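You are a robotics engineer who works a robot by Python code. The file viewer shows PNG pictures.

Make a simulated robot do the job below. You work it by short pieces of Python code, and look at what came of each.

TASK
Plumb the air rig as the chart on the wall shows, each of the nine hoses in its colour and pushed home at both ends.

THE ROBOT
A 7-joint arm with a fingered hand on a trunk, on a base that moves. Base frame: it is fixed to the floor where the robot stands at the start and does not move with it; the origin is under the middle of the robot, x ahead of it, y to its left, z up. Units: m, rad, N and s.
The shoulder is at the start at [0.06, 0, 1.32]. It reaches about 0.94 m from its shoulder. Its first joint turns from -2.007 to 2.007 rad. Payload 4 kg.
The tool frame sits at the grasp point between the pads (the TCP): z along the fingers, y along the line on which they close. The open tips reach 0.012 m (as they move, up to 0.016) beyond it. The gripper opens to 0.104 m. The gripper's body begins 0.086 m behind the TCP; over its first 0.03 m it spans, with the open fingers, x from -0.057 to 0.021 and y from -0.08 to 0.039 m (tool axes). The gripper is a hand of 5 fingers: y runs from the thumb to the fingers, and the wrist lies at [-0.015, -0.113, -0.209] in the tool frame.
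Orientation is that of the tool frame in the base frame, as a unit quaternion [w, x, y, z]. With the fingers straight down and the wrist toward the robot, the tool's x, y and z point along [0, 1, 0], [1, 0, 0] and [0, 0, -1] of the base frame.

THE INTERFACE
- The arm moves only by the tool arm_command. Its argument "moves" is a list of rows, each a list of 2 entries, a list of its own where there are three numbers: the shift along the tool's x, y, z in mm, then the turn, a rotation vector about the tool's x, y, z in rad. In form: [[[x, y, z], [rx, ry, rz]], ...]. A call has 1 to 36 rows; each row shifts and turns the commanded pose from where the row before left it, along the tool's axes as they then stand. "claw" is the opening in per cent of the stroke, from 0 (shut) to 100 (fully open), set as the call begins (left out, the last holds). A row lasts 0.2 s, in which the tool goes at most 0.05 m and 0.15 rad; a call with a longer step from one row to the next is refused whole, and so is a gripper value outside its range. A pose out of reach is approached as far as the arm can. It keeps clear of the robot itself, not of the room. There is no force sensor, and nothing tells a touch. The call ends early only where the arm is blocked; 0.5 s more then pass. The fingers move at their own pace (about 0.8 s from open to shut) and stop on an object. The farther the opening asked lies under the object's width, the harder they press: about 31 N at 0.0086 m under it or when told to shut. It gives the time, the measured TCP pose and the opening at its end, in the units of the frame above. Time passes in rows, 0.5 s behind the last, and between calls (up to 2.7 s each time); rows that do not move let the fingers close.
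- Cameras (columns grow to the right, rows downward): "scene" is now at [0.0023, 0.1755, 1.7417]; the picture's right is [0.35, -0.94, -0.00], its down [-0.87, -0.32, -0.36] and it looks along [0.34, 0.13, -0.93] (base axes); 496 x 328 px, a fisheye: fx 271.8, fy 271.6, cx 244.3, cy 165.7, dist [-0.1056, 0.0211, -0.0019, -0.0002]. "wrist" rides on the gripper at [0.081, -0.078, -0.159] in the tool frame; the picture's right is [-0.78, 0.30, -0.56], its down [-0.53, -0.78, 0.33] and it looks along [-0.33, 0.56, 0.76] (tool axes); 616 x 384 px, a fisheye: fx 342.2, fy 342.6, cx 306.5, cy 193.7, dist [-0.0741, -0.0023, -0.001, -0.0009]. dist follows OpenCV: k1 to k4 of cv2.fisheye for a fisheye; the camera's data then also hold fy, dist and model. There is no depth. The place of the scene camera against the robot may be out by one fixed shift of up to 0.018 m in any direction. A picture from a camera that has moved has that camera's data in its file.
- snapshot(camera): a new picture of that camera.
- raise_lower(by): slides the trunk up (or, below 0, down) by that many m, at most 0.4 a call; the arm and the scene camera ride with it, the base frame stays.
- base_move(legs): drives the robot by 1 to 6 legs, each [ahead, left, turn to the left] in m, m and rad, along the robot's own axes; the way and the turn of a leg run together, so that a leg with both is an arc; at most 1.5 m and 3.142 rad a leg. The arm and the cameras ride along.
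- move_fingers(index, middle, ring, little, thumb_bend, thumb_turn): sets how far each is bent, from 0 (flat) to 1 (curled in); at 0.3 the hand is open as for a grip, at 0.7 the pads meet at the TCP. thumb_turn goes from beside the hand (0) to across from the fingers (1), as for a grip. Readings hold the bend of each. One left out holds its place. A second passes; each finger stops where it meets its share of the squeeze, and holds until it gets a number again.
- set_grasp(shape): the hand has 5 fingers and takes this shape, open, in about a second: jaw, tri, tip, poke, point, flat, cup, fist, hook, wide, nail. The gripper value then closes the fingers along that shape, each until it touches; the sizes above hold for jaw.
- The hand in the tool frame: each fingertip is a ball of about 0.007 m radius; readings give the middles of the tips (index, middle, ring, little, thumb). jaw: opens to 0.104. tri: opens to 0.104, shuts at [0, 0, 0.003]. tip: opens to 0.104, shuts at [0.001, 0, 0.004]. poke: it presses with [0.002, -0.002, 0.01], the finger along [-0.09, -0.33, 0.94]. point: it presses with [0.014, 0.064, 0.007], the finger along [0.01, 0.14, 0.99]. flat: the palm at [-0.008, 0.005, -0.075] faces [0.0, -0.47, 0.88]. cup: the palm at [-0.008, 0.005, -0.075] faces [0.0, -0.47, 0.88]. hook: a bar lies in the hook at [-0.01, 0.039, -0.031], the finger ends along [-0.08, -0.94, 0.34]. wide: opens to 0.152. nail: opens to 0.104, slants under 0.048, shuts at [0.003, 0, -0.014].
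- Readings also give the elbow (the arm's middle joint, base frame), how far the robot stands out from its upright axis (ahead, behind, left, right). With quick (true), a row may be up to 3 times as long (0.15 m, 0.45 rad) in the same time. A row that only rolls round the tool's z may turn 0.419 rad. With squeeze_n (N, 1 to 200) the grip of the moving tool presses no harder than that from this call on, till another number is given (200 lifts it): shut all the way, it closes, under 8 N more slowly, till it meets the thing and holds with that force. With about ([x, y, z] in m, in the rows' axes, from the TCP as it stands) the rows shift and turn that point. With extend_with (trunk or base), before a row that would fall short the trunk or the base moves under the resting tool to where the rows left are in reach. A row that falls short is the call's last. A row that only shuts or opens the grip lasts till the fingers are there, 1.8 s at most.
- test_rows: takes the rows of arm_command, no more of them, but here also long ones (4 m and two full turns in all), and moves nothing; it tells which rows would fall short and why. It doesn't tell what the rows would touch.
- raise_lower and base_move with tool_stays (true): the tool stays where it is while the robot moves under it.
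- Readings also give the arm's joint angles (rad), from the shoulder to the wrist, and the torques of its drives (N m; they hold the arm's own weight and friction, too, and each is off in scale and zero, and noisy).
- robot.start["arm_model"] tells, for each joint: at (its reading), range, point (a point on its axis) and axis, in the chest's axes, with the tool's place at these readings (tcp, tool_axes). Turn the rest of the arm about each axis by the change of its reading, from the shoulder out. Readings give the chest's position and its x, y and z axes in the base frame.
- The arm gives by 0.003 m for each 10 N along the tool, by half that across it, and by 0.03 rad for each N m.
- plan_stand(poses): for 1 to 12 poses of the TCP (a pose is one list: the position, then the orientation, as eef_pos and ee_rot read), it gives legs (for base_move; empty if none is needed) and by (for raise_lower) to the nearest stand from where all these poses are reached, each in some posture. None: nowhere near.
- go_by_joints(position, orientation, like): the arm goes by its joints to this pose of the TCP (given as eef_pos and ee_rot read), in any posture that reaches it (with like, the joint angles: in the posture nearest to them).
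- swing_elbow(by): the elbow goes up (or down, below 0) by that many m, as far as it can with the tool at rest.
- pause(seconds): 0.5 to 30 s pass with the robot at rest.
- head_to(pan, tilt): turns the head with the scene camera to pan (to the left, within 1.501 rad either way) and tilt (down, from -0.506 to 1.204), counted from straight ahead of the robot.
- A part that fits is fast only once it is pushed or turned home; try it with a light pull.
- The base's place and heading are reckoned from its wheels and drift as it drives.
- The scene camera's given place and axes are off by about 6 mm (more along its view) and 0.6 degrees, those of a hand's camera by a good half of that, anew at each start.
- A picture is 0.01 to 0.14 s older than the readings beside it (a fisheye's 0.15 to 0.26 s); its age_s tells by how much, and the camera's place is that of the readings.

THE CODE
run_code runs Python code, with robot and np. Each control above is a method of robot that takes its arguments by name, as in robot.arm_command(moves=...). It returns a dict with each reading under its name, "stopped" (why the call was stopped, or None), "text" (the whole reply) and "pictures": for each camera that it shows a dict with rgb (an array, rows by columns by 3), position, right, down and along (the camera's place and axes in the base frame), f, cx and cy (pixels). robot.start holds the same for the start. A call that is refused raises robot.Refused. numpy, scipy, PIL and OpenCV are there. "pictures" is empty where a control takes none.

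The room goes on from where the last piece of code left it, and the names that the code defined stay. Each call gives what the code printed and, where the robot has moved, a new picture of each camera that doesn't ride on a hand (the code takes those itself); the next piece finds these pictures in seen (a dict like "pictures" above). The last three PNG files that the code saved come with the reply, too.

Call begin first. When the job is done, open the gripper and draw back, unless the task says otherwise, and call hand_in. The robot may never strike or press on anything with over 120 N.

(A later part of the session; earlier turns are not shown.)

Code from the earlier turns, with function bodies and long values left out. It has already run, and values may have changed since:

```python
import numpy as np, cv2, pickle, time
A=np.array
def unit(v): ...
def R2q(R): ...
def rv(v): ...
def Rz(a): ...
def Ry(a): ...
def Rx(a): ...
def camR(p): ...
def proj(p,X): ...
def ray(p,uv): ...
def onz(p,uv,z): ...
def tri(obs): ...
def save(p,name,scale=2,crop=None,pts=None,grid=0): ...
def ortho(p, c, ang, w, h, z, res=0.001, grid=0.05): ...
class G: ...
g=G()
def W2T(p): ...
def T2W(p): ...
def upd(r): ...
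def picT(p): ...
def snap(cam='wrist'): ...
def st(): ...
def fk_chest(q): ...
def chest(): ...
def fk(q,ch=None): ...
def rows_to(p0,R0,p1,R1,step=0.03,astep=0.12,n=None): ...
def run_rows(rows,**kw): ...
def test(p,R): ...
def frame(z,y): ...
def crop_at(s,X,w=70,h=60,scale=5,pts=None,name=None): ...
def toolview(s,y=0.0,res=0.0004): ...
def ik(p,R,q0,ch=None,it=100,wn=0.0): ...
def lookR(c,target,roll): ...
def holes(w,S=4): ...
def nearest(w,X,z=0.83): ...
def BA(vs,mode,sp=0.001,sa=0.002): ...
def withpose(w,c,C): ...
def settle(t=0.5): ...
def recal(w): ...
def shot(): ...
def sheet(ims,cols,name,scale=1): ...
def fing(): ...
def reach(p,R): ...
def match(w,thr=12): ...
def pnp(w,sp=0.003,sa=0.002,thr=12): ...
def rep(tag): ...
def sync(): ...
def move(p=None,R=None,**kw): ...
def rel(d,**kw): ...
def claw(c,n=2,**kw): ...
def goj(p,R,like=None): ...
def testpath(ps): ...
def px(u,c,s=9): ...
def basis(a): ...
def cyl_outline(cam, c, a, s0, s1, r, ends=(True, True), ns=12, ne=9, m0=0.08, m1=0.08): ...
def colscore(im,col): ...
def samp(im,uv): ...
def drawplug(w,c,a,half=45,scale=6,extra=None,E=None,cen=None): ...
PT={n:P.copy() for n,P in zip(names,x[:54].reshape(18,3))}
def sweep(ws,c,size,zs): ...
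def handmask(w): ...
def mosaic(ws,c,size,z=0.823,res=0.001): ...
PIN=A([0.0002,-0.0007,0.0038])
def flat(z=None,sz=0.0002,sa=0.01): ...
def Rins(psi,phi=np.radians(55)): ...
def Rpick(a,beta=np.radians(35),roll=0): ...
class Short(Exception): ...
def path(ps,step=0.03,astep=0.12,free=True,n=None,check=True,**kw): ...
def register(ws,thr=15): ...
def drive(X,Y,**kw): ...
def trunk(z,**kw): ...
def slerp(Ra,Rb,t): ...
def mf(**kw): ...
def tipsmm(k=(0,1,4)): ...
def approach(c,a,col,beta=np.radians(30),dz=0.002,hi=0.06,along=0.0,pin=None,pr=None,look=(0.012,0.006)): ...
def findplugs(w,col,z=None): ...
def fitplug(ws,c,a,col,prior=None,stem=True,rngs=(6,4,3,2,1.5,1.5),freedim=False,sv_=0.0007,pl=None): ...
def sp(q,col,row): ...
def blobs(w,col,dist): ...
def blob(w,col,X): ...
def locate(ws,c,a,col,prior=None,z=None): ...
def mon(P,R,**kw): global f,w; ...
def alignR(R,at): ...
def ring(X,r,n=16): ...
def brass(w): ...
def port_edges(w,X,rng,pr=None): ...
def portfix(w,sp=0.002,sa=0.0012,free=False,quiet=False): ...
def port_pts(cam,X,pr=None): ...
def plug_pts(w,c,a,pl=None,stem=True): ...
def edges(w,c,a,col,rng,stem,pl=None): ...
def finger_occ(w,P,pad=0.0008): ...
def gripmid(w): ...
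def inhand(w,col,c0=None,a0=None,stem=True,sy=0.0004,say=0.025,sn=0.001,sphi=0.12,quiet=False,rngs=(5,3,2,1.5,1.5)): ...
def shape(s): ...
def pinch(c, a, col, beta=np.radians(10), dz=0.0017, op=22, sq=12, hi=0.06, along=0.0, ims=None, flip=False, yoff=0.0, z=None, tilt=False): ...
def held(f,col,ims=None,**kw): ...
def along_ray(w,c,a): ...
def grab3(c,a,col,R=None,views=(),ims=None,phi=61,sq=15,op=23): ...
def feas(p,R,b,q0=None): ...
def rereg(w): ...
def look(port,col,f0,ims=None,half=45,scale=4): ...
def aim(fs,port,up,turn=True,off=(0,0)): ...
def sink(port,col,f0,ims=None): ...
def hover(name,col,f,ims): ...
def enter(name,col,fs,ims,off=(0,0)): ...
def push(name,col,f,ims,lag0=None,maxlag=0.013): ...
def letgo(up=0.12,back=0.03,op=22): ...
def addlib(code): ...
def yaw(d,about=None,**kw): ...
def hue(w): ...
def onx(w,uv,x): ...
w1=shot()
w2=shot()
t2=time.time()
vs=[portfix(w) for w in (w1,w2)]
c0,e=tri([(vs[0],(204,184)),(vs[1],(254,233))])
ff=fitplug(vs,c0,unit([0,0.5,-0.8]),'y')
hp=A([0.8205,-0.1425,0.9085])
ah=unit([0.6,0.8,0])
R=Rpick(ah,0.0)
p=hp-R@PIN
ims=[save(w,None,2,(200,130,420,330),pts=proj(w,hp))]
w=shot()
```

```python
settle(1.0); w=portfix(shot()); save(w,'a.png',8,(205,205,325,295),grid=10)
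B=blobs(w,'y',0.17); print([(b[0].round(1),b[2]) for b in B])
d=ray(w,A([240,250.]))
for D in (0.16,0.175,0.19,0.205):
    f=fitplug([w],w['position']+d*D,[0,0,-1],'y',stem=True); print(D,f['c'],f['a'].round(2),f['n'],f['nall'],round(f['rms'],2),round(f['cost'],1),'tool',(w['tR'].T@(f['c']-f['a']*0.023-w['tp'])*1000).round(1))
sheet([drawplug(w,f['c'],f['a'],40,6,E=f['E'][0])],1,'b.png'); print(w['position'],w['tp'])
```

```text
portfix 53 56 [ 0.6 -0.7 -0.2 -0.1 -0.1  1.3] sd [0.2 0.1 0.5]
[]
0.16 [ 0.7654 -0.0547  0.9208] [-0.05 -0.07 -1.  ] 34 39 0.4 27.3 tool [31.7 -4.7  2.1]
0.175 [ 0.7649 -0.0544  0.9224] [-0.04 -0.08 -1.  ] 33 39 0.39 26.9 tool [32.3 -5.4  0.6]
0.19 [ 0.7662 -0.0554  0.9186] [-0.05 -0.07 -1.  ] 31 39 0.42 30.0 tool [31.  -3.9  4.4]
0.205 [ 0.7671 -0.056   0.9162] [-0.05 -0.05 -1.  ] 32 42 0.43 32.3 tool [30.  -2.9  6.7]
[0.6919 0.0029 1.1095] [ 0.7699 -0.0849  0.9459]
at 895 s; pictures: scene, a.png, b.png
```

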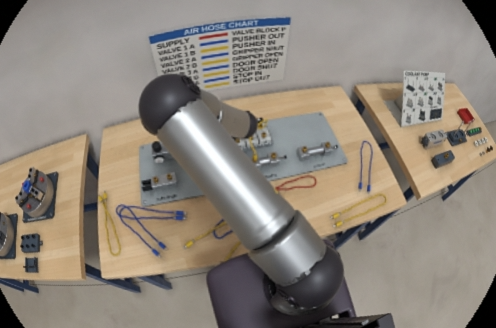

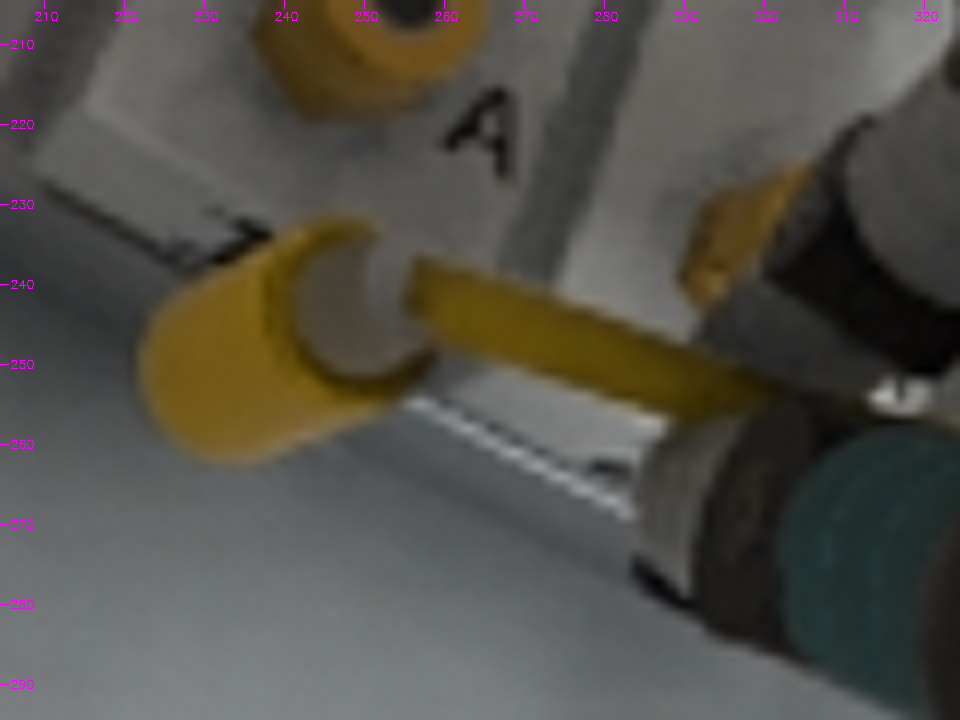

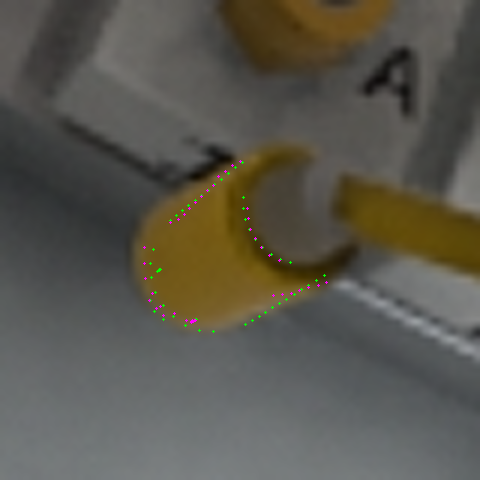

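```python
addlib('''
def colscore(im,col,bm=None):
    im=im.astype(np.float32); r,g_,b=im[...,0],im[...,1],im[...,2]; s=r+g_+b+30
    if col=='r': return np.clip(((r-g_)/s-0.10)/0.12,0,1)*np.clip(((r-g_)/(np.abs(r-b)+5)-0.5)/0.15,0,1)
    if col=='b': return np.clip(((b-r)/s-0.03)/0.2,0,1)*np.clip(((b-g_)/s-0.03)/0.08,0,1)
    m=cv2.GaussianBlur(im,(0,0),0.7); h=(m[...,0]-m[...,1])/(m[...,0]-m[...,2]+1e-3)
    hc=np.clip((0.37-h)/0.04,0,1)
    if bm is not None: hc=np.where(bm,np.clip((0.315-h)/0.03,0,1),hc)
    return (np.clip(((g_-b)/s-0.13)/0.1,0,1)*hc).astype(np.float32)
def csmap(w,col):
    if 'cs'+col not in w:
        bm=None
        if col=='y':
            bm=np.zeros(w['rgb'].shape[:2],np.uint8)
            for n in names:
                if (PT[n]-w['position'])@w['along']>0.02:
                    q=proj(w,np.vstack([ring(PT[n]+[0,0,0.0005],0.009,10),ring(PT[n]-[0,0,0.019],0.011,10)]))
                    if np.abs(q).max()<3000: cv2.fillConvexPoly(bm,cv2.convexHull(q.astype(np.int32)),1)
            bm=bm>0
        w['cs'+col]=colscore(w['rgb'],col,bm)
    return w['cs'+col]
_edges0=edges
def edges(w,c,a,col,rng,stem,pl=None):
    csmap(w,col); return _edges0(w,c,a,col,rng,stem,pl)
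def blobs(w,col,dist):
    cs=(csmap(w,col)>0.45); cs=ndi.binary_closing(cs,iterations=1); r=0.0046*w['f']/dist
    dt=ndi.distance_transform_edt(cs); core=dt>r+0.3; lab,n=ndi.label(core); out=[]
    for i in range(n):
        m=(ndi.distance_transform_edt(lab!=i+1)<=r+1.2)&cs; yy,xx=np.nonzero(m)
        e,v=np.linalg.eigh(np.cov(np.stack([xx,yy]))); out.append((A([xx.mean(),yy.mean()]),v[:,1],m.sum(),np.sqrt(e[1]/e[0])))
    return out
''')
w.pop('csy'); f=fitplug([w],f['c'],[0,0,-1],'y'); print(f['c'],f['a'],f['n'],f['nall'],f['rms'])
off=f['c']-w['tp']; print(off)
R=Rins(-np.pi/2+0.0,np.radians(30)); p=PT['1B']+[0,0,0.0253+0.018]-off
path([(g.cp+[0,0,0.02],None),(p+[0,0,0.005],R),(p,R)],step=0.015,astep=0.08); settle(1.0)
w=portfix(shot()); print(tipsmm()); save(w,'b.png',1.5)
f=locate([w],w['tp']+off,[0,0,-1],'y'); print(f['c']-PT['1B'],f['a'],f['n'],f['nall'],f['rms'],f['c']-w['tp'])
sheet([drawplug(w,f['c'],f['a'],50,6,E=f['E'][0],extra=ring(PT['1B'],0.004,10))],1,'a.png')
```

```text
[ 0.769  -0.0563  0.9119] [-0.0284  0.0431 -0.9987] 43 46 0.313596670042667
[-0.0009  0.0286 -0.034 ]
portfix 84 91 [ 0.7 -0.4 -0.7 -0.1  0.2  1.1] sd [0.2 0.3 0.2]
[[1.0, 4.5, 4.2], [-9.5, -1.5, -58.1], [1.0, -7.0, 3.8]]
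[-0.0043 -0.0012  0.0426] [ 0.0031 -0.0006 -1.    ] 57 57 0.20884017609815203 [-0.006   0.0289 -0.0338]
at 899 s; pictures: scene, b.png, a.png
```

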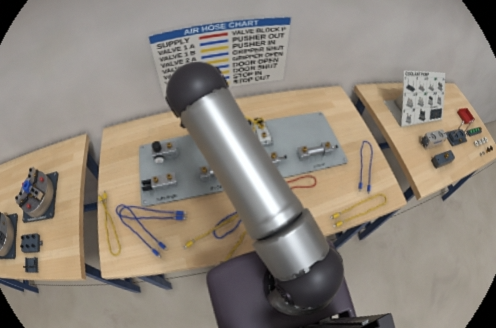

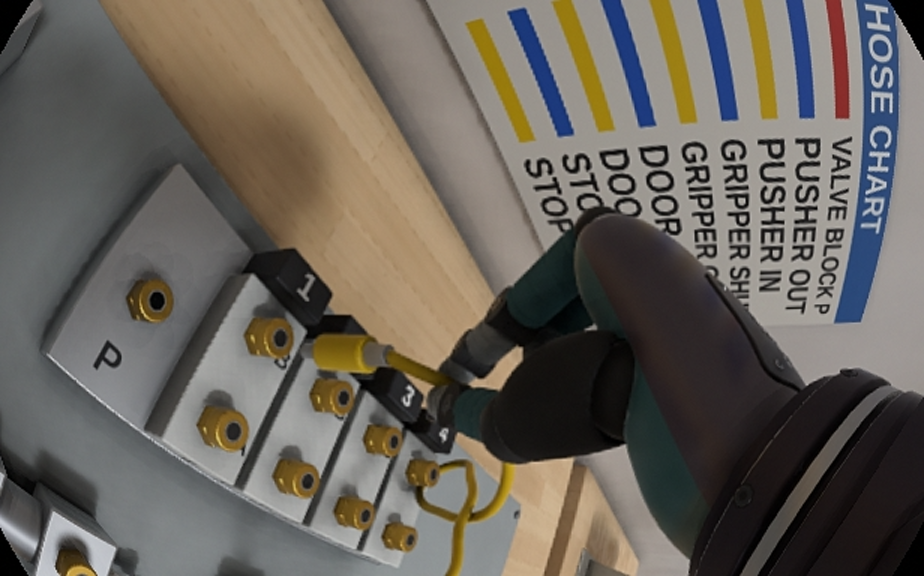

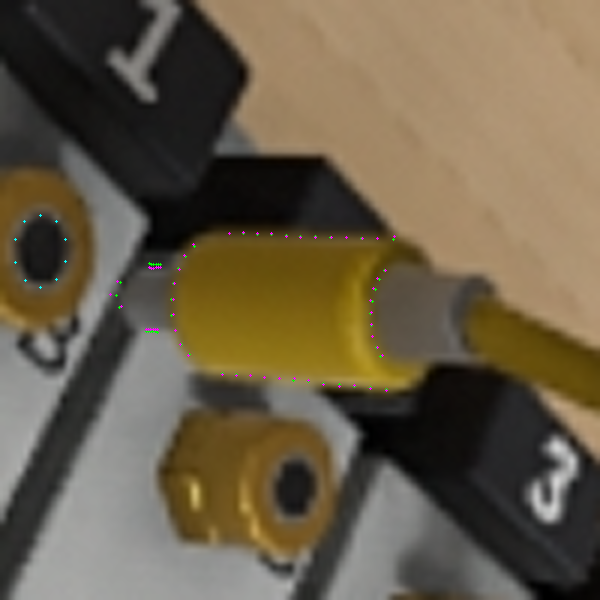

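```python
addlib('''
def dlook(port,col,f0,ims=None,touch=None):
    w=portfix(shot(),quiet=True); c0=w['tp']+f0['off']; d=unit(c0-w['position'])
    pr=(lambda c,a:np.r_[a[:2]/0.05,((c-c0)@d)/0.002]) if touch is None else touch
    f=fitplug([w],c0,[0,0,-1],col,pr); f['off']=f['c']-w['tp']; f['w']=w; f['e']=f['c']+f['a']*0.0253-port; g.f=f
    print('%.0f tip'%g.last['t'],(f['e']*1000).round(1),'a',f['a'][:2].round(3),'off',(f['off']*1000).round(1),'fit',f['n'],'%.2f'%f['rms'],w['nfix'],'px',proj(w,f['c']).round(1))
    if ims is not None: ims.append(drawplug(w,f['c'],f['a'],40,4.5,extra=ring(port,0.004,10),cen=port+[0,0,0.012]))
    return f
''')
port=PT['1B']; f['off']=f['c']-w['tp']; ims=[]; f=dlook(port,'y',f)
for up in (0.008,0.004,0.002):
    rel(-f['e']+[0,0,up],free=False,step=0.004); settle(0.6); f=dlook(port,'y',f,ims)
rel(-f['e']*[1,1,0],free=False); settle(0.5)
for k in range(3):
    rel([0,0,-0.003],free=False,step=0.0015); f=dlook(port,'y',f,ims)
sheet(ims,3,'a.png')
```

```text
900 tip [-4.   0.1 18.4] a [0.026 0.009] off [ -6.3  30.  -32.7] fit 56 0.22 83 px [230.8 234.5]
902 tip [-2.  -0.5  8.2] a [ 0.02  -0.001] off [ -6.2  30.  -32.7] fit 57 0.24 83 px [230.7 234.2]
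905 tip [ 0.2 -1.5  5.6] a [ 0.01  -0.075] off [ -5.6  29.8 -30.8] fit 56 0.22 84 px [233.8 233.8]
907 tip [-0.2 -1.8  5.3] a [-0.021 -0.153] off [ -5.4  30.1 -27.6] fit 54 0.27 84 px [237.8 233.4]
909 tip [ 0.5 -2.2  4.7] a [-0.057 -0.204] off [ -4.5  29.4 -25.6] fit 56 0.22 82 px [241.7 233.1]
910 tip [ 1.  -3.4  3.2] a [-0.077 -0.231] off [ -3.3  28.2 -24.1] fit 57 0.18 78 px [245.7 232.5]
912 tip [ 1.3 -4.1  2.7] a [-0.09  -0.251] off [ -2.3  28.  -21.3] fit 57 0.23 81 px [250.2 231.4]
at 912 s; pictures: scene, a.png
```

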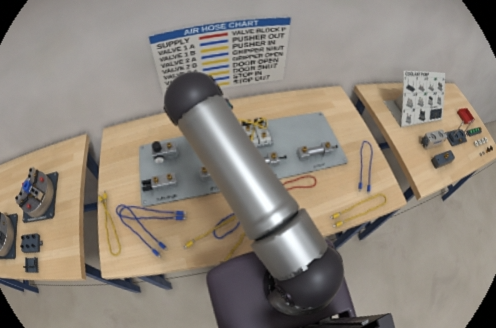

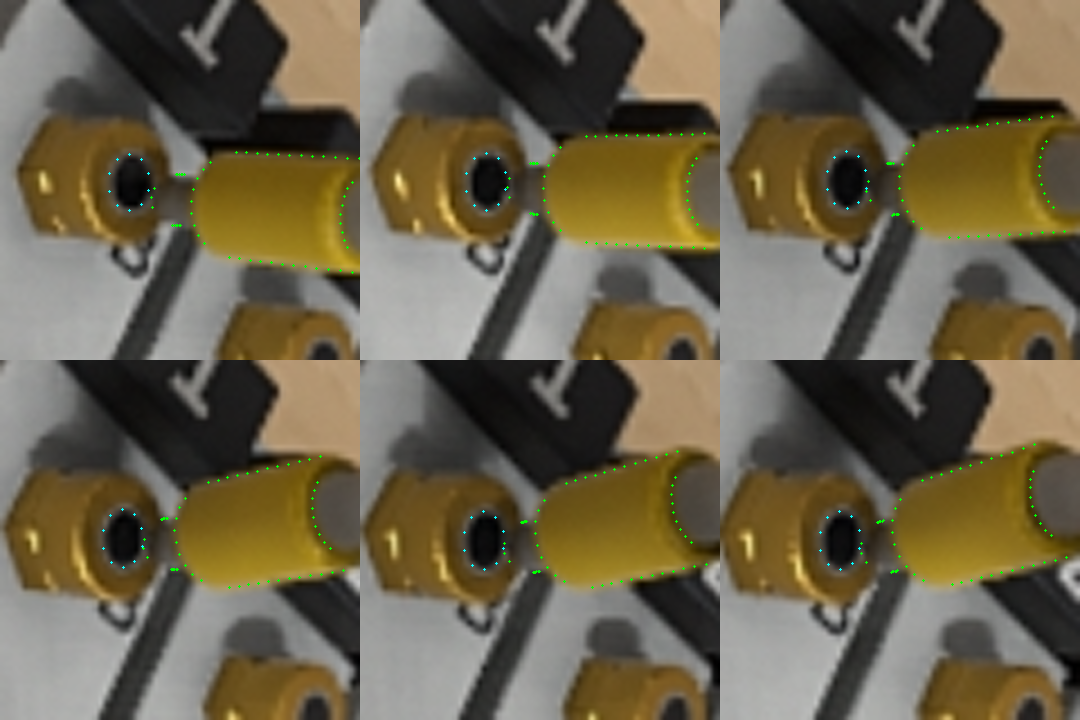

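```python
addlib('''
def dlook(port,col,f0,ims=None,sd=0.0001):
    w=portfix(shot(),quiet=True); c0=w['tp']+f0['off']; D=f0['D']
    pr=lambda c,a:np.r_[a[:2]/0.05,(np.linalg.norm(c-w['position'])-D)/sd]
    f=fitplug([w],c0,[0,0,-1],col,pr); f['off']=f['c']-w['tp']; f['w']=w; f['e']=f['c']+f['a']*0.0253-port; f['D']=D; g.f=f
    print('%.0f tip'%g.last['t'],(f['e']*1000).round(1),'a',f['a'][:2].round(3),'off',(f['off']*1000).round(1),'fit',f['n'],'%.2f'%f['rms'],w['nfix'],'px',proj(w,f['c']).round(1))
    if ims is not None: ims.append(drawplug(w,f['c'],f['a'],40,4.5,extra=ring(port,0.004,10),cen=port+[0,0,0.012]))
    return f
''')
w=f['w']; ray_=unit(f['c']-w['position']); off=A([-6.2,30,-32.7])*1e-3+ray_*(0.0058/-ray_[2]); print(ray_,off)
rel([0,0,0.022],free=False,step=0.004); settle(1.0); f=dict(off=off,D=np.linalg.norm(w['tp']+off-w['position'])); ims=[]; f=dlook(port,'y',f,ims)
for up in (0.004,0.003):
    rel(-f['e']+[0,0,up],free=False,step=0.003); settle(0.6); f=dlook(port,'y',f,ims)
rel(-f['e']*[1,1,0],free=False); settle(0.5)
for k in range(3):
    rel([0,0,-0.003],free=False,step=0.0015); f=dlook(port,'y',f,ims)
sheet(ims,3,'a.png')
```

```text
[ 0.418  -0.6531 -0.6315] [-0.0024  0.024  -0.0385]
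915 tip [7.7 1.9 8. ] a [-0.013  0.093] off [  1.9  25.9 -37.7] fit 46 0.40 87 px [233.7 226.7]
920 tip [-1.5 -0.9  4.5] a [-0.013  0.061] off [  0.8  25.1 -37.6] fit 45 0.41 82 px [233.8 228.9]
922 tip [-0.4 -1.8  3. ] a [-0.04  0.03] off [  0.8  25.  -37.5] fit 47 0.38 84 px [234. 229.]
925 tip [-0.2  0.2 -0.7] a [-0.04   0.027] off [  0.8  24.9 -37.6] fit 52 0.34 82 px [234. 229.]
926 tip [-0.1 -0.  -4.1] a [-0.032  0.043] off [  0.7  24.8 -37.6] fit 44 0.40 81 px [234.  229.3]
927 tip [ 0.3 -0.8 -5.1] a [-0.033  0.025] off [  1.1  24.3 -36.7] fit 38 0.43 74 px [235.8 229.2]
at 927 s; pictures: scene, a.png
```

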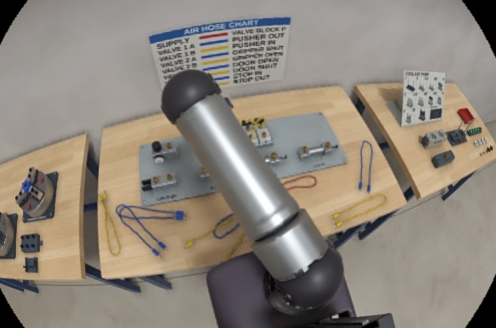

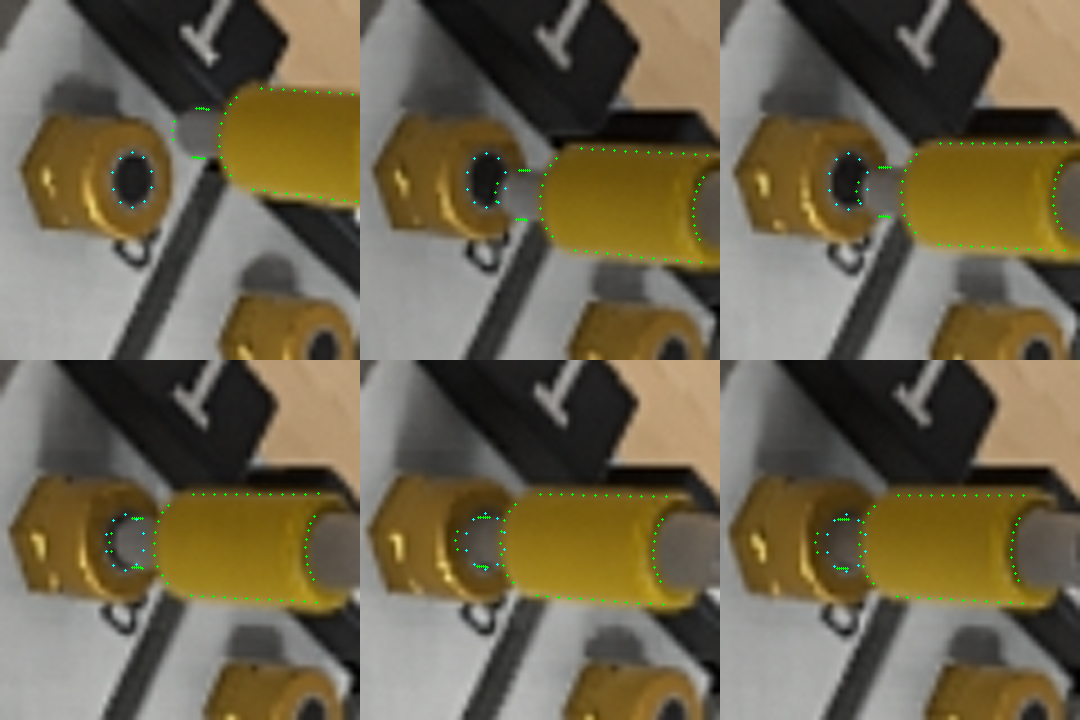

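```python
rel([0,0,-0.004],free=False,step=0.002); wa=portfix(shot())
pr=lambda c,a:np.r_[((c+a*0.021)[:2]-port[:2])/0.0002,a[:2]/0.1]
fa=fitplug([wa],f['c'],f['a'],'y',pr,freedim=True,stem=False); print(fa['c']-port,fa['a'],fa['pl'],fa['n'],fa['rms'])
claw(12,3); claw(35,3); wb=portfix(shot()); rel([0,0,0.03],step=0.01); wc=portfix(shot())
ims=[drawplug(w,fa['c'],fa['a'],50,4) for w in (wa,wb,wc)]; sheet(ims,3,'a.png'); save(wc,'b.png',1.5)
```

```text
portfix 71 77 [-0.6  0.1 -1.6 -0.1  0.1  0.6] sd [0.2 0.3 0.3]
[0.0003 0.0008 0.0227] [ 0.0001 -0.0278 -0.9996] {'rs': np.float64(0.007412332630137061), 'h': np.float64(0.013133560249064834), 'rt': np.float64(0.0035), 'lt': np.float64(0.0123), 'rf': 0.0047, 'lf': 0.01, 'ch': 0.0013, 'ct': 0.0012, 'rb': 0.0055} 41 0.185228186534264
portfix 51 55 [-0.5  0.4 -1.5 -0.1  0.2  0.7] sd [0.2 0.3 0.3]
portfix 67 73 [-0.2  0.   0.1  0.1  0.1  1.2] sd [0.2 0.3 0.3]
at 934 s; pictures: scene, a.png, b.png
```

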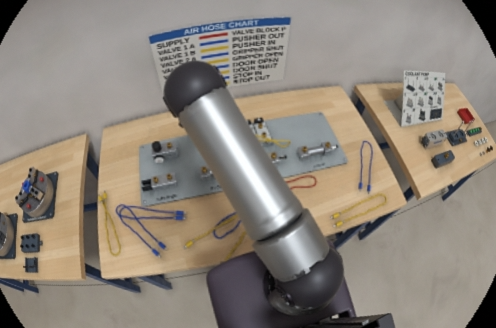

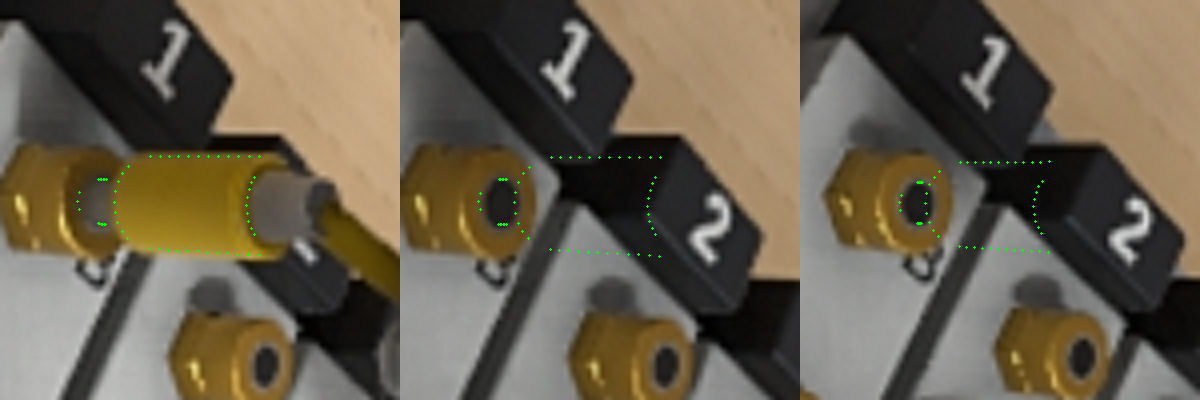

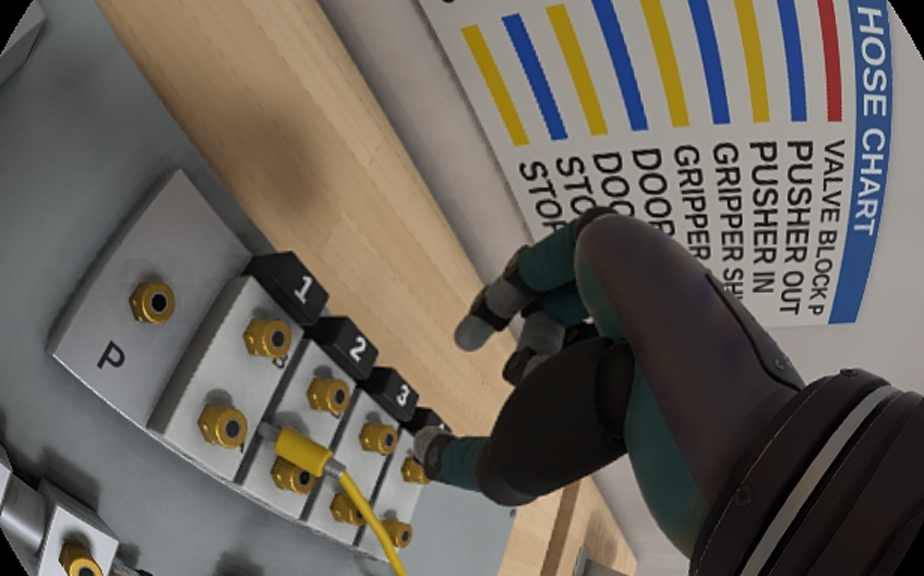

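```python
sync(); move([0.83,-0.11,0.975],Rins(-0.5,0.45)); w2=shot(); move([0.83,-0.12,0.975],Rins(-1.0,0.8)); w3=shot()
vs=[wc]+[portfix(w) for w in (w2,w3)]
sheet([w2,w3],2,'a.png',1.5)
ff=locate(vs,onz(wc,[202,300],0.897),unit([0,0.8,-0.5]),'y'); print(ff['c'],ff['a'],ff['n'],ff['rms'],ff['D']*1000)
f2=fitplug(vs,ff['c'],ff['a'],'y',freedim=True); print(f2['c'],f2['a'],f2['pl'],f2['n'],f2['rms'])
sheet([drawplug(w,ff['c']+d,ff['a'],50,4) for w,d in zip(vs,ff['D'])],3,'b.png')
```

```text
portfix 90 105 [-0.2  0.  -0.6 -0.   0.1  0.8] sd [0.2 0.1 0.2]
portfix 111 114 [-0.4  0.6 -1.4 -0.4  0.2  1.3] sd [0.2 0.1 0.1]
[ 0.8257 -0.1021  0.8938] [ 0.0899  0.5974 -0.7969] 158 0.2285189597885203 [[-0.4307  0.3546  0.4214]
 [ 0.3819 -0.0608 -0.2502]
 [ 0.0503 -0.2945 -0.1712]]
[ 0.8257 -0.1022  0.8938] [ 0.092   0.5947 -0.7986] {'rs': np.float64(0.006998720998108462), 'h': np.float64(0.012994916340070922), 'rt': np.float64(0.003522120848188397), 'lt': np.float64(0.012626413284914616), 'rf': 0.0047, 'lf': 0.01, 'ch': 0.0013, 'ct': 0.0012, 'rb': 0.0055} 157 0.22271127528147697
at 939 s; pictures: scene, a.png, b.png
```

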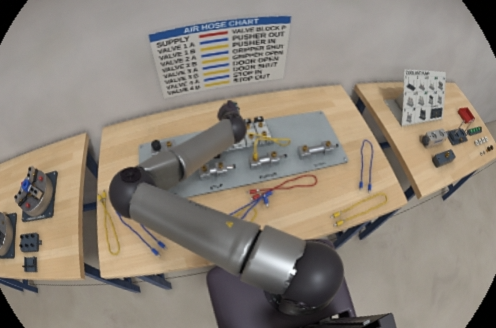

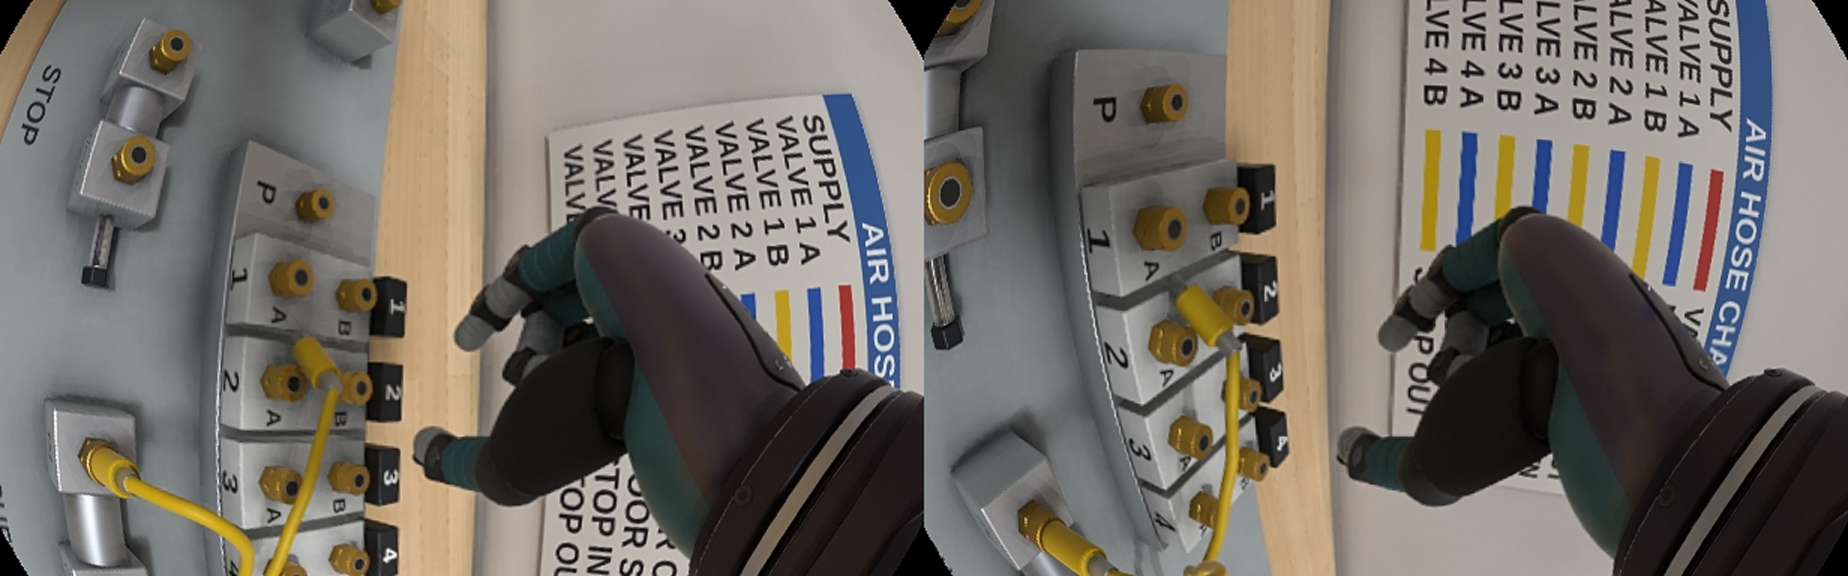

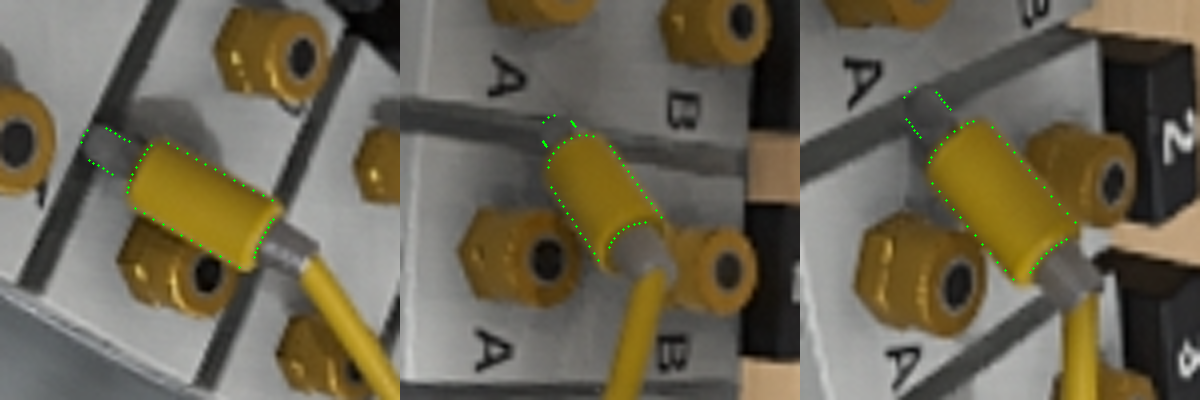

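```python
addlib('''
def inhand(w,col,c0=None,a0=None,stem=True,sy=0.0003,say=0.02,sn=0.0012,sphi=0.12,quiet=False,rngs=(5,3,2,1.5)):
    tp,tR=w['tp'],w['tR']; mid=gripmid(w); ym=mid[1]+0.0004; tri3=abs(w['tips'][1][1]-w['tips'][0][1])<0.01
    c0=mid if c0 is None else c0; a0=A([0.82,0,0.574]) if a0 is None else a0
    def pr(c,a):
        ct=tR.T@(c-tp); at=tR.T@a
        return A([(ct[1]-ym)/sy,at[1]/say,((ct-mid)@unit(np.cross(at,[0,1,0])))/(sn if tri3 else 0.004),(at@unit(np.cross(a0,[0,1,0])))/sphi])
    f=fitplug([w],tp+tR@c0,tR@a0,col,pr,stem=stem,rngs=rngs,freedim=True); f['ct']=tR.T@(f['c']-tp); f['at']=tR.T@f['a']
    f['tipt']=f['ct']+f['at']*(PL['h']+PL['lt']); f['noff']=(f['ct']-mid)@unit(np.cross(f['at'],[0,1,0])); f['phi']=np.degrees(np.arctan2(f['at'][0],f['at'][2])); f['w']=w
    if not quiet: print('in hand c',(f['ct']*1000).round(1),'ay %.3f'%f['at'][1],'phi %.1f'%f['phi'],'n %.1f'%(f['noff']*1000),'tip',(f['tipt']*1000).round(1),'fit',f['n'],f['nall'],round(f['rms'],2),'open',g.last['opening'])
    return f
def fitplug(ws,c,a,col,prior=None,stem=True,rngs=(6,4,3,2,1.5,1.5),freedim=False,sv_=0.0007,pl=None,sdim=0.0003):
    c=A(c,float); a=unit(a); pl0=dict(pl or PL); pl=dict(pl0); nv=len(ws) if len(ws)>1 else 0; D=np.zeros((len(ws),3)); nd=2 if freedim else 0
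    for rng in rngs:
        stm=stem and rng<=2
        E=[edges(w,c+d,a,col,rng,stm,pl) for w,d in zip(ws,D)]; u,v=basis(a); nx=5+nd+3*nv
        def un(x):
            p2=dict(pl)
            if freedim: p2['rs']=pl['rs']+x[5]; p2['h']=pl['h']+x[6]
            return c+x[:3],unit(a+u*x[3]*50+v*x[4]*50),p2,(D+x[5+nd:].reshape(-1,3) if nv else D)
        for w in ws:
            w['_C']=camR(w)
        def res(x):
            cc,aa,p2,DD=un(x)
            r=np.concatenate([((projc(w,(plug_pts(w,cc+d,aa,p2,stm)[0]-w['position'])@w['_C'])-e)*n).sum(1)*wt/max(0.25,rng*0.15) for w,(e,n,wt,k),d in zip(ws,E,DD)])
            q=np.r_[x/0.01,DD.ravel()/sv_,(p2['rs']-pl0['rs'])/sdim,(p2['h']-pl0['h'])/sdim]
            if prior is not None: q=np.r_[q,prior(cc,aa)]
            return r,q
        x=np.zeros(nx)
        for outer in range(2 if rng>2.6 else 1):
            r,q=res(x); JJ=[res(x+np.eye(nx)[i]*1e-5) for i in range(nx)]; J=np.stack([(j[0]-r)/1e-5 for j in JJ],1); Q=np.stack([(j[1]-q)/1e-5 for j in JJ],1); dx=np.zeros(nx)
            for it in range(15):
                rr=r+J@dx; wt=1/(1+rr*rr/2); dx=-np.linalg.solve((J*wt[:,None]).T@J+Q.T@Q,(J*wt[:,None]).T@r+Q.T@q)
            x=x+dx
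        r,q=res(x); c,a,pl,D=un(x)
    wt=np.concatenate([e[2] for e in E]); rr=r[wt>0]
    return dict(c=c,a=a,n=int((np.abs(rr)<2.5).sum()),nall=len(rr),rms=float(np.sqrt(np.mean(np.minimum(rr**2,9)))*0.25) if len(rr) else 9,pl=pl,E=E,D=D,cost=float(np.log1p(rr*rr/2).sum()+0.5*q@q))
def aim(fs,port,up,turn=True,off=(0,0),maxphi=74):
    at=unit(np.median([h['at'] for h in fs],0)); tt=np.median([h['tipt'] for h in fs],0); w=fs[-1]['w']; tp=np.mean([h['w']['tp'] for h in fs],0)
    Rt=w['tR']
    if turn:
        v=Rot.from_matrix(alignR(Rt,at)@Rt.T).as_rotvec(); m=np.linalg.norm(v)
        if m>0.2: v*=0.2/m
        if (rv(v)@Rt)[2,2]<-np.cos(np.radians(maxphi)) or (rv(v)@Rt)[2,2]<Rt[2,2]: Rt=rv(v)@Rt
    pt=port+[0,0,up]-Rt@tt+off[0]*fs[-1]['d']+off[1]*fs[-1]['l']
    if (pt+Rt@CP)[2]<0.865 or np.linalg.norm(pt-tp)>0.04: raise Short('aim out of bounds')
    move(g.cp+(pt-tp),Rt@w['tR'].T@g.cR,free=False,step=0.012,astep=0.1,check=False)
PG=A([0.0,-0.001,0.0032])
def pre3(c,a,col,R=None,views=(),ims=None,phi=71,op=22,along=0.0,roll=0.0,hi=0.05):
    ims=[] if ims is None else ims; c=A(c,float); a=unit(a)
    mk=(lambda a:Rpick(a,np.radians(90-phi),roll)) if R is None else (lambda a:R)
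    Rg=mk(a); p=c+a*along-Rg@PG
    path([(p-Rg[:,2]*hi+[0,0,0.01],Rg)]); shape('tri'); claw(op,2); mf(ring=1,little=1)
    move(p-Rg[:,2]*0.022+Rg[:,1]*0.004,Rg,step=0.015); w1=shot(); move(p-Rg[:,2]*0.011,Rg,step=0.015); w2=shot()
    f=fitplug(list(views)+[w1,w2],c,a,col,None if len(views) else along_ray(w2,c,a)); print('plug',f['c'],f['a'].round(3),f['n'],f['nall'],round(f['rms'],2),(f['D'][-2:]*1000).round(1).tolist())
    if np.linalg.norm(f['c']-c)>0.005 or f['rms']>0.45: ims.append(drawplug(w2,f['c']+f['D'][-1],f['a'],50,3)); sheet(ims,6,'a.png'); raise Short('plug moved')
    c=f['c']+f['D'][-2:].mean(0); a=f['a']; Rg=mk(a); p=c+a*along-Rg@PG
    move(p,Rg,step=0.006); at=Rg.T@a; nn=unit(np.cross(at,[0,1,0]))
    for k in range(3):
        w=shot(); f=fitplug([w],c,a,col,along_ray(w,c,a)); ct=w['tR'].T@(f['c']-w['tp']); e=ct+at*along-PG; print('pre ax %.1f y %.1f n %.1f'%(e@at*1000,e[1]*1000,e@nn*1000),((f['c']-c)*1000).round(1),f['n'])
        if np.linalg.norm(f['c']-c)>0.0035 or f['n']<15: ims.append(drawplug(w,f['c'],f['a'],50,3)); sheet(ims,6,'a.png'); raise Short('plug pushed')
        if (abs(e@at)<0.0012 and abs(e@nn)<0.0006 and abs(e[1])<0.0013) or k==2: break
        rel(Rg@e*0.8,free=False)
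    ims.append(drawplug(w,f['c'],f['a'],50,3))
    ct=PG-at*along; return dict(ct=ct,at=at,tipt=ct+at*0.0253,phi=np.degrees(np.arctan2(at[0],at[2])))
def push(name,col,f,ims,sq=20,maxlag=0.016):
    port=PT[name]; z0=0.001; p1=g.cp.copy(); dz=f['gap']-0.001+0.008-max(z0-f['lag'][2],0); ct0=f['ct']
    path([(p1,None),(p1-[0,0,dz],None)],free=False,step=0.004,check=False,claw=0,squeeze_n=sq)
    for k in range(4):
        f=sink(port,col,f); L=z0-f['lag'][2]
        if not f['held']: ims.append(drawplug(f['w'],f['c'],f['a'],45,4)); raise Short('lost in push')
        if f['gap']<0.0022 and L>0.004: break
        if L>maxlag or np.linalg.norm(f['ct']-ct0)>0.007 or k==3: 
            ims.append(drawplug(f['w'],f['c'],f['a'],45,4)); rel([0,0,L],free=False,check=False); raise Short('not home')
        rel([0,0,-0.003],free=False,check=False)
    ims.append(drawplug(f['w'],f['c'],f['a'],45,4,cen=port+[0,0,0.012]))
    rel([0,0,L+0.004],free=False,step=0.005,check=False); f=sink(port,col,f,ims); ok=f['gap']<0.0026 and f['lag'][2]>0.003
    rel([0,0,-0.003],free=False,check=False,claw=22); print('HOME' if ok else 'DOUBTFUL',name)
    if ok: DONE.add(name)
    f['ok']=ok; return f
def plugin(name,col,f,psi,ims,via=None,sq=8,lift=0.045,up=0.010):
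    p,Ri=inspose(name,f,psi,up); ps=(via if via is not None else [(g.cp+[0,0,lift],None)])+[(p+[0,0,0.022],Ri),(p,Ri)]
    print('camera at',p+Ri@CP); ok,t=testpath(ps+[(p-[0,0,0.035],Ri)])
    if not ok: raise Short(t)
    try:
        claw(0,3,squeeze_n=sq); print('%.0f closed'%g.last['t'],tipsmm()); T=A(g.last['fingertips'])
        if T[0][1]-T[4][1]<0.018: raise Short('no grip')
        path(ps,step=0.04,astep=0.145,check=False)
        f=insert(name,col,f,ims); return push(name,col,f,ims)
    finally:
        if ims: sheet(ims,5,'a.png')
        save(g.f['w'],'b.png',1.3)
''')
t0=time.time(); f2=fitplug(vs,ff['c']+0.002,ff['a'],'y'); print(time.time()-t0,f2['c'],f2['a'],f2['n'],f2['rms'])
c,a=f2['c'],f2['a']; ims=[]
for r in (0.25,-0.25): print(r,Rpick(a,np.radians(19),r).round(2)[:,1])
roll=0.25 if Rpick(a,np.radians(19),0.25)[2,1]<0 else -0.25
f=pre3(c,a,'y',views=vs,ims=ims,along=-0.002,roll=roll,op=21)
f=plugin('1B','y',f,-1.45,ims)
```

```text
0.23740386962890625 [ 0.8257 -0.1021  0.8938] [ 0.0899  0.5974 -0.7969] 158 0.22587614205619472
0.25 [ 0.93 -0.34 -0.15]
-0.25 [0.99 0.05 0.15]
plug [ 0.8252 -0.102   0.8946] [ 0.092  0.59  -0.802] 239 252 0.27 [[0.2, 0.4, 0.5], [-0.4, -0.8, 0.1]]
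pre ax 0.3 y -1.0 n 1.4 [ 0.6 -0.7  1.1] 41
pre ax 0.7 y -0.3 n 0.2 [ 0.1  0.8 -0.2] 46
camera at [0.7609 0.1125 0.9026]
953 closed [[9.1, 11.3, 3.7], [-8.2, 12.0, 3.5], [-0.8, -13.0, 3.0]]
956 tip d 1.6 l -0.4 up 7.9 | tilt 5 -4 | c [ 1.1 -0.4  5.3] phi 64.4 ay -0.03 fit 42 0.15 43 | lag [ 0.1 -2.2  1.5]
957 tip d 0.9 l -2.0 up 4.8 | tilt 1 -1 | c [ 0.6 -0.4  5.3] phi 63.5 ay -0.04 fit 39 0.21 65 | lag [ 0.9 -1.1 -0.3]
958 tip d -0.2 l -0.4 up 1.9 | tilt 0 -1 | c [ 0.6 -0.4  5.4] phi 63.7 ay -0.04 fit 39 0.22 56 | lag [ 1.4 -1.  -0.3]
960 gap 12.5 c [-1.7  0.3  3. ] a [-0.04 -0.02] fit 28 0.25 tool z 25.3 lag [ 0.8 -0.4 -3.1] tq -19.48 held True
961 tip d -1.8 l 3.0 up 4.3 | tilt -0 3 | c [0.2 0.3 3.3] phi 65.9 ay 0.02 fit 40 0.21 61 | lag [ 1.6 -1.1 -0.3]
963 tip d -1.6 l -0.4 up 2.3 | tilt -2 3 | c [0.5 0.3 3.2] phi 67.5 ay 0.01 fit 40 0.17 57 | lag [ 1.4  0.1 -0.7]
964 gap 13.1 c [-3.1  1.2  2.8] a [ 0.02 -0.02] fit 26 0.28 tool z 24.5 lag [ 1.  -1.7 -4.4] tq -17.85 held True
966 tip d -3.2 l -0.5 up 5.4 | tilt 1 0 | c [-0.6 -0.2  1. ] phi 63.7 ay -0.01 fit 40 0.20 55 | lag [ 1.4 -1.3 -1.3]
967 tip d 1.9 l -0.6 up 1.4 | tilt 1 -0 | c [-0.5 -0.2  0.7] phi 63.7 ay -0.02 fit 40 0.21 50 | lag [ 1.5 -0.6 -0.7]
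968 gap 9.3 c [-1.2 -0.4 -0.9] a [-0.13  0.  ] fit 26 0.39 tool z 20.8 lag [-0.7 -0.5 -2.6] tq -19.04 held True
ENTERED at offset 0.0017 in-hand shift along view -1.1
971 gap -0.1 c [ 0.3 -2.5 -4.3] a [0. 0.] fit 0 9.00 tool z 11.4 lag [-0.7  2.7 -5.9] tq -15.11 held False
Traceback (most recent call last):
  File "code109", line 99, in <module>
    f=plugin('1B','y',f,-1.45,ims)
Short: lost in push
at 971 s; pictures: scene, a.png, b.png
```

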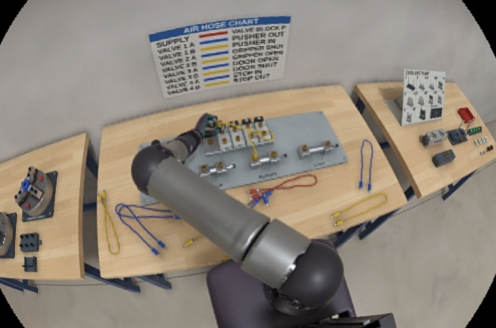

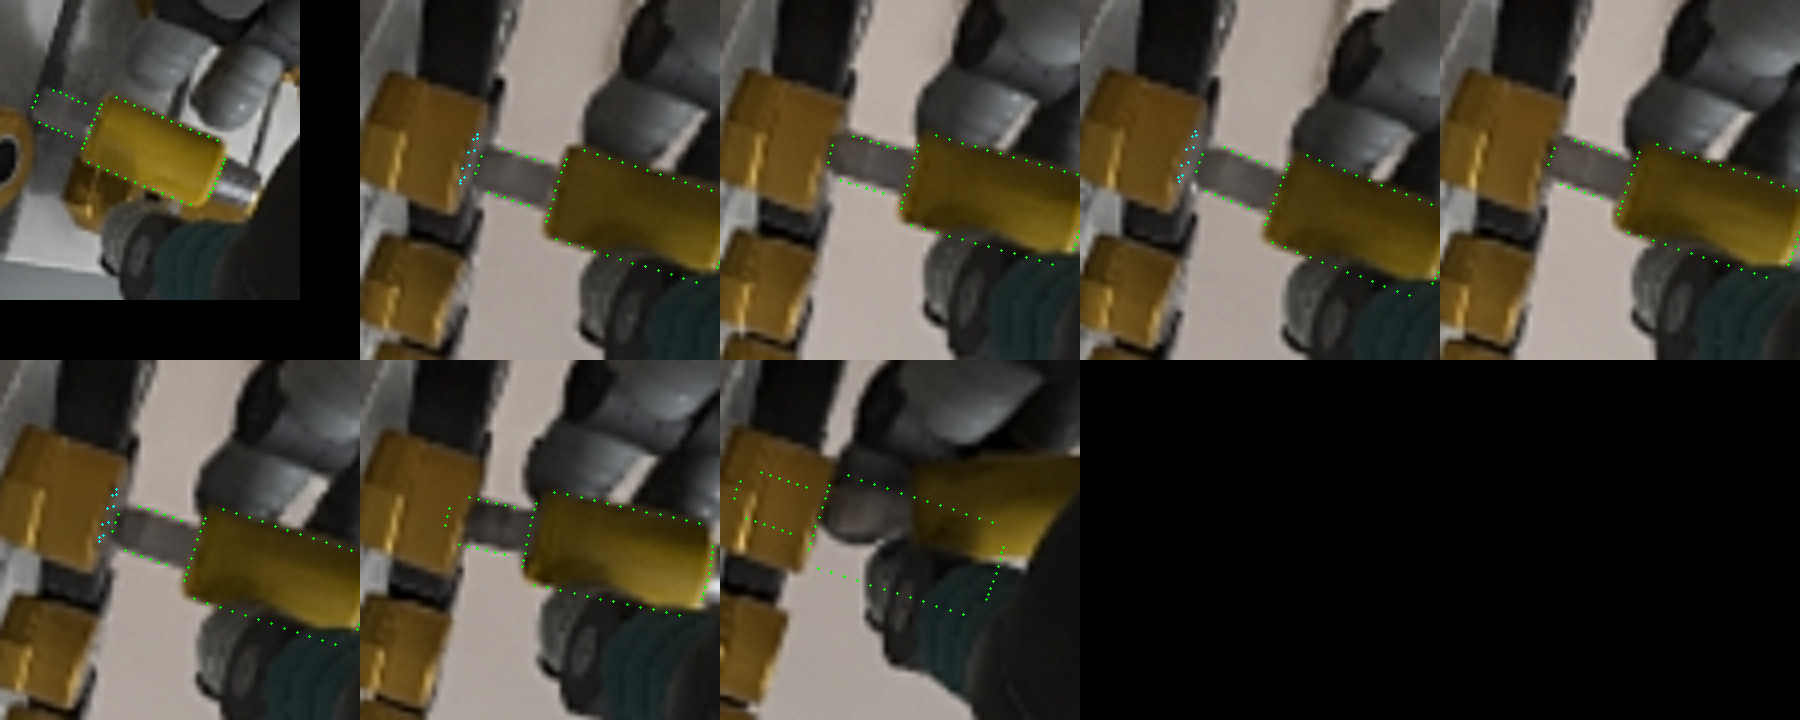

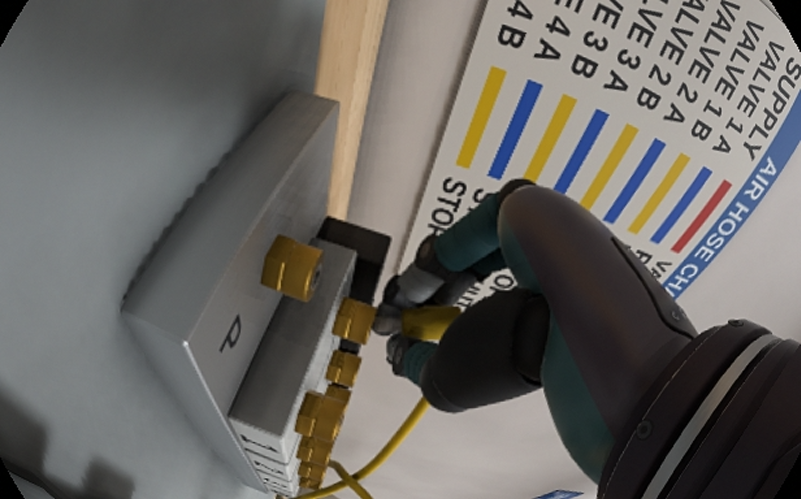

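```python
rel([0,0,0.035],free=False,step=0.008); sync(); claw(60,4); rel([0,0.04,0.04],step=0.015); claw(23)
move([0.83,-0.10,0.985],Rins(-1.4,0.5)); w1=shot(); move([0.83,-0.11,0.985],Rins(-0.4,0.4)); w2=shot()
vs=[portfix(w) for w in (w1,w2)]; sheet([w1,w2],2,'a.png',1.5)
```

```text
move err [1.4507 1.1005 3.9036] [-0.     -0.0015  0.0006]
portfix 77 84 [ 0.4 -0.1 -1.   0.   0.   0.6] sd [0.2 0.2 0.3]
portfix 69 99 [0.6 0.3 3.6 0.  0.1 1. ] sd [0.2 0.1 0.4]
at 982 s; pictures: scene, a.png
```

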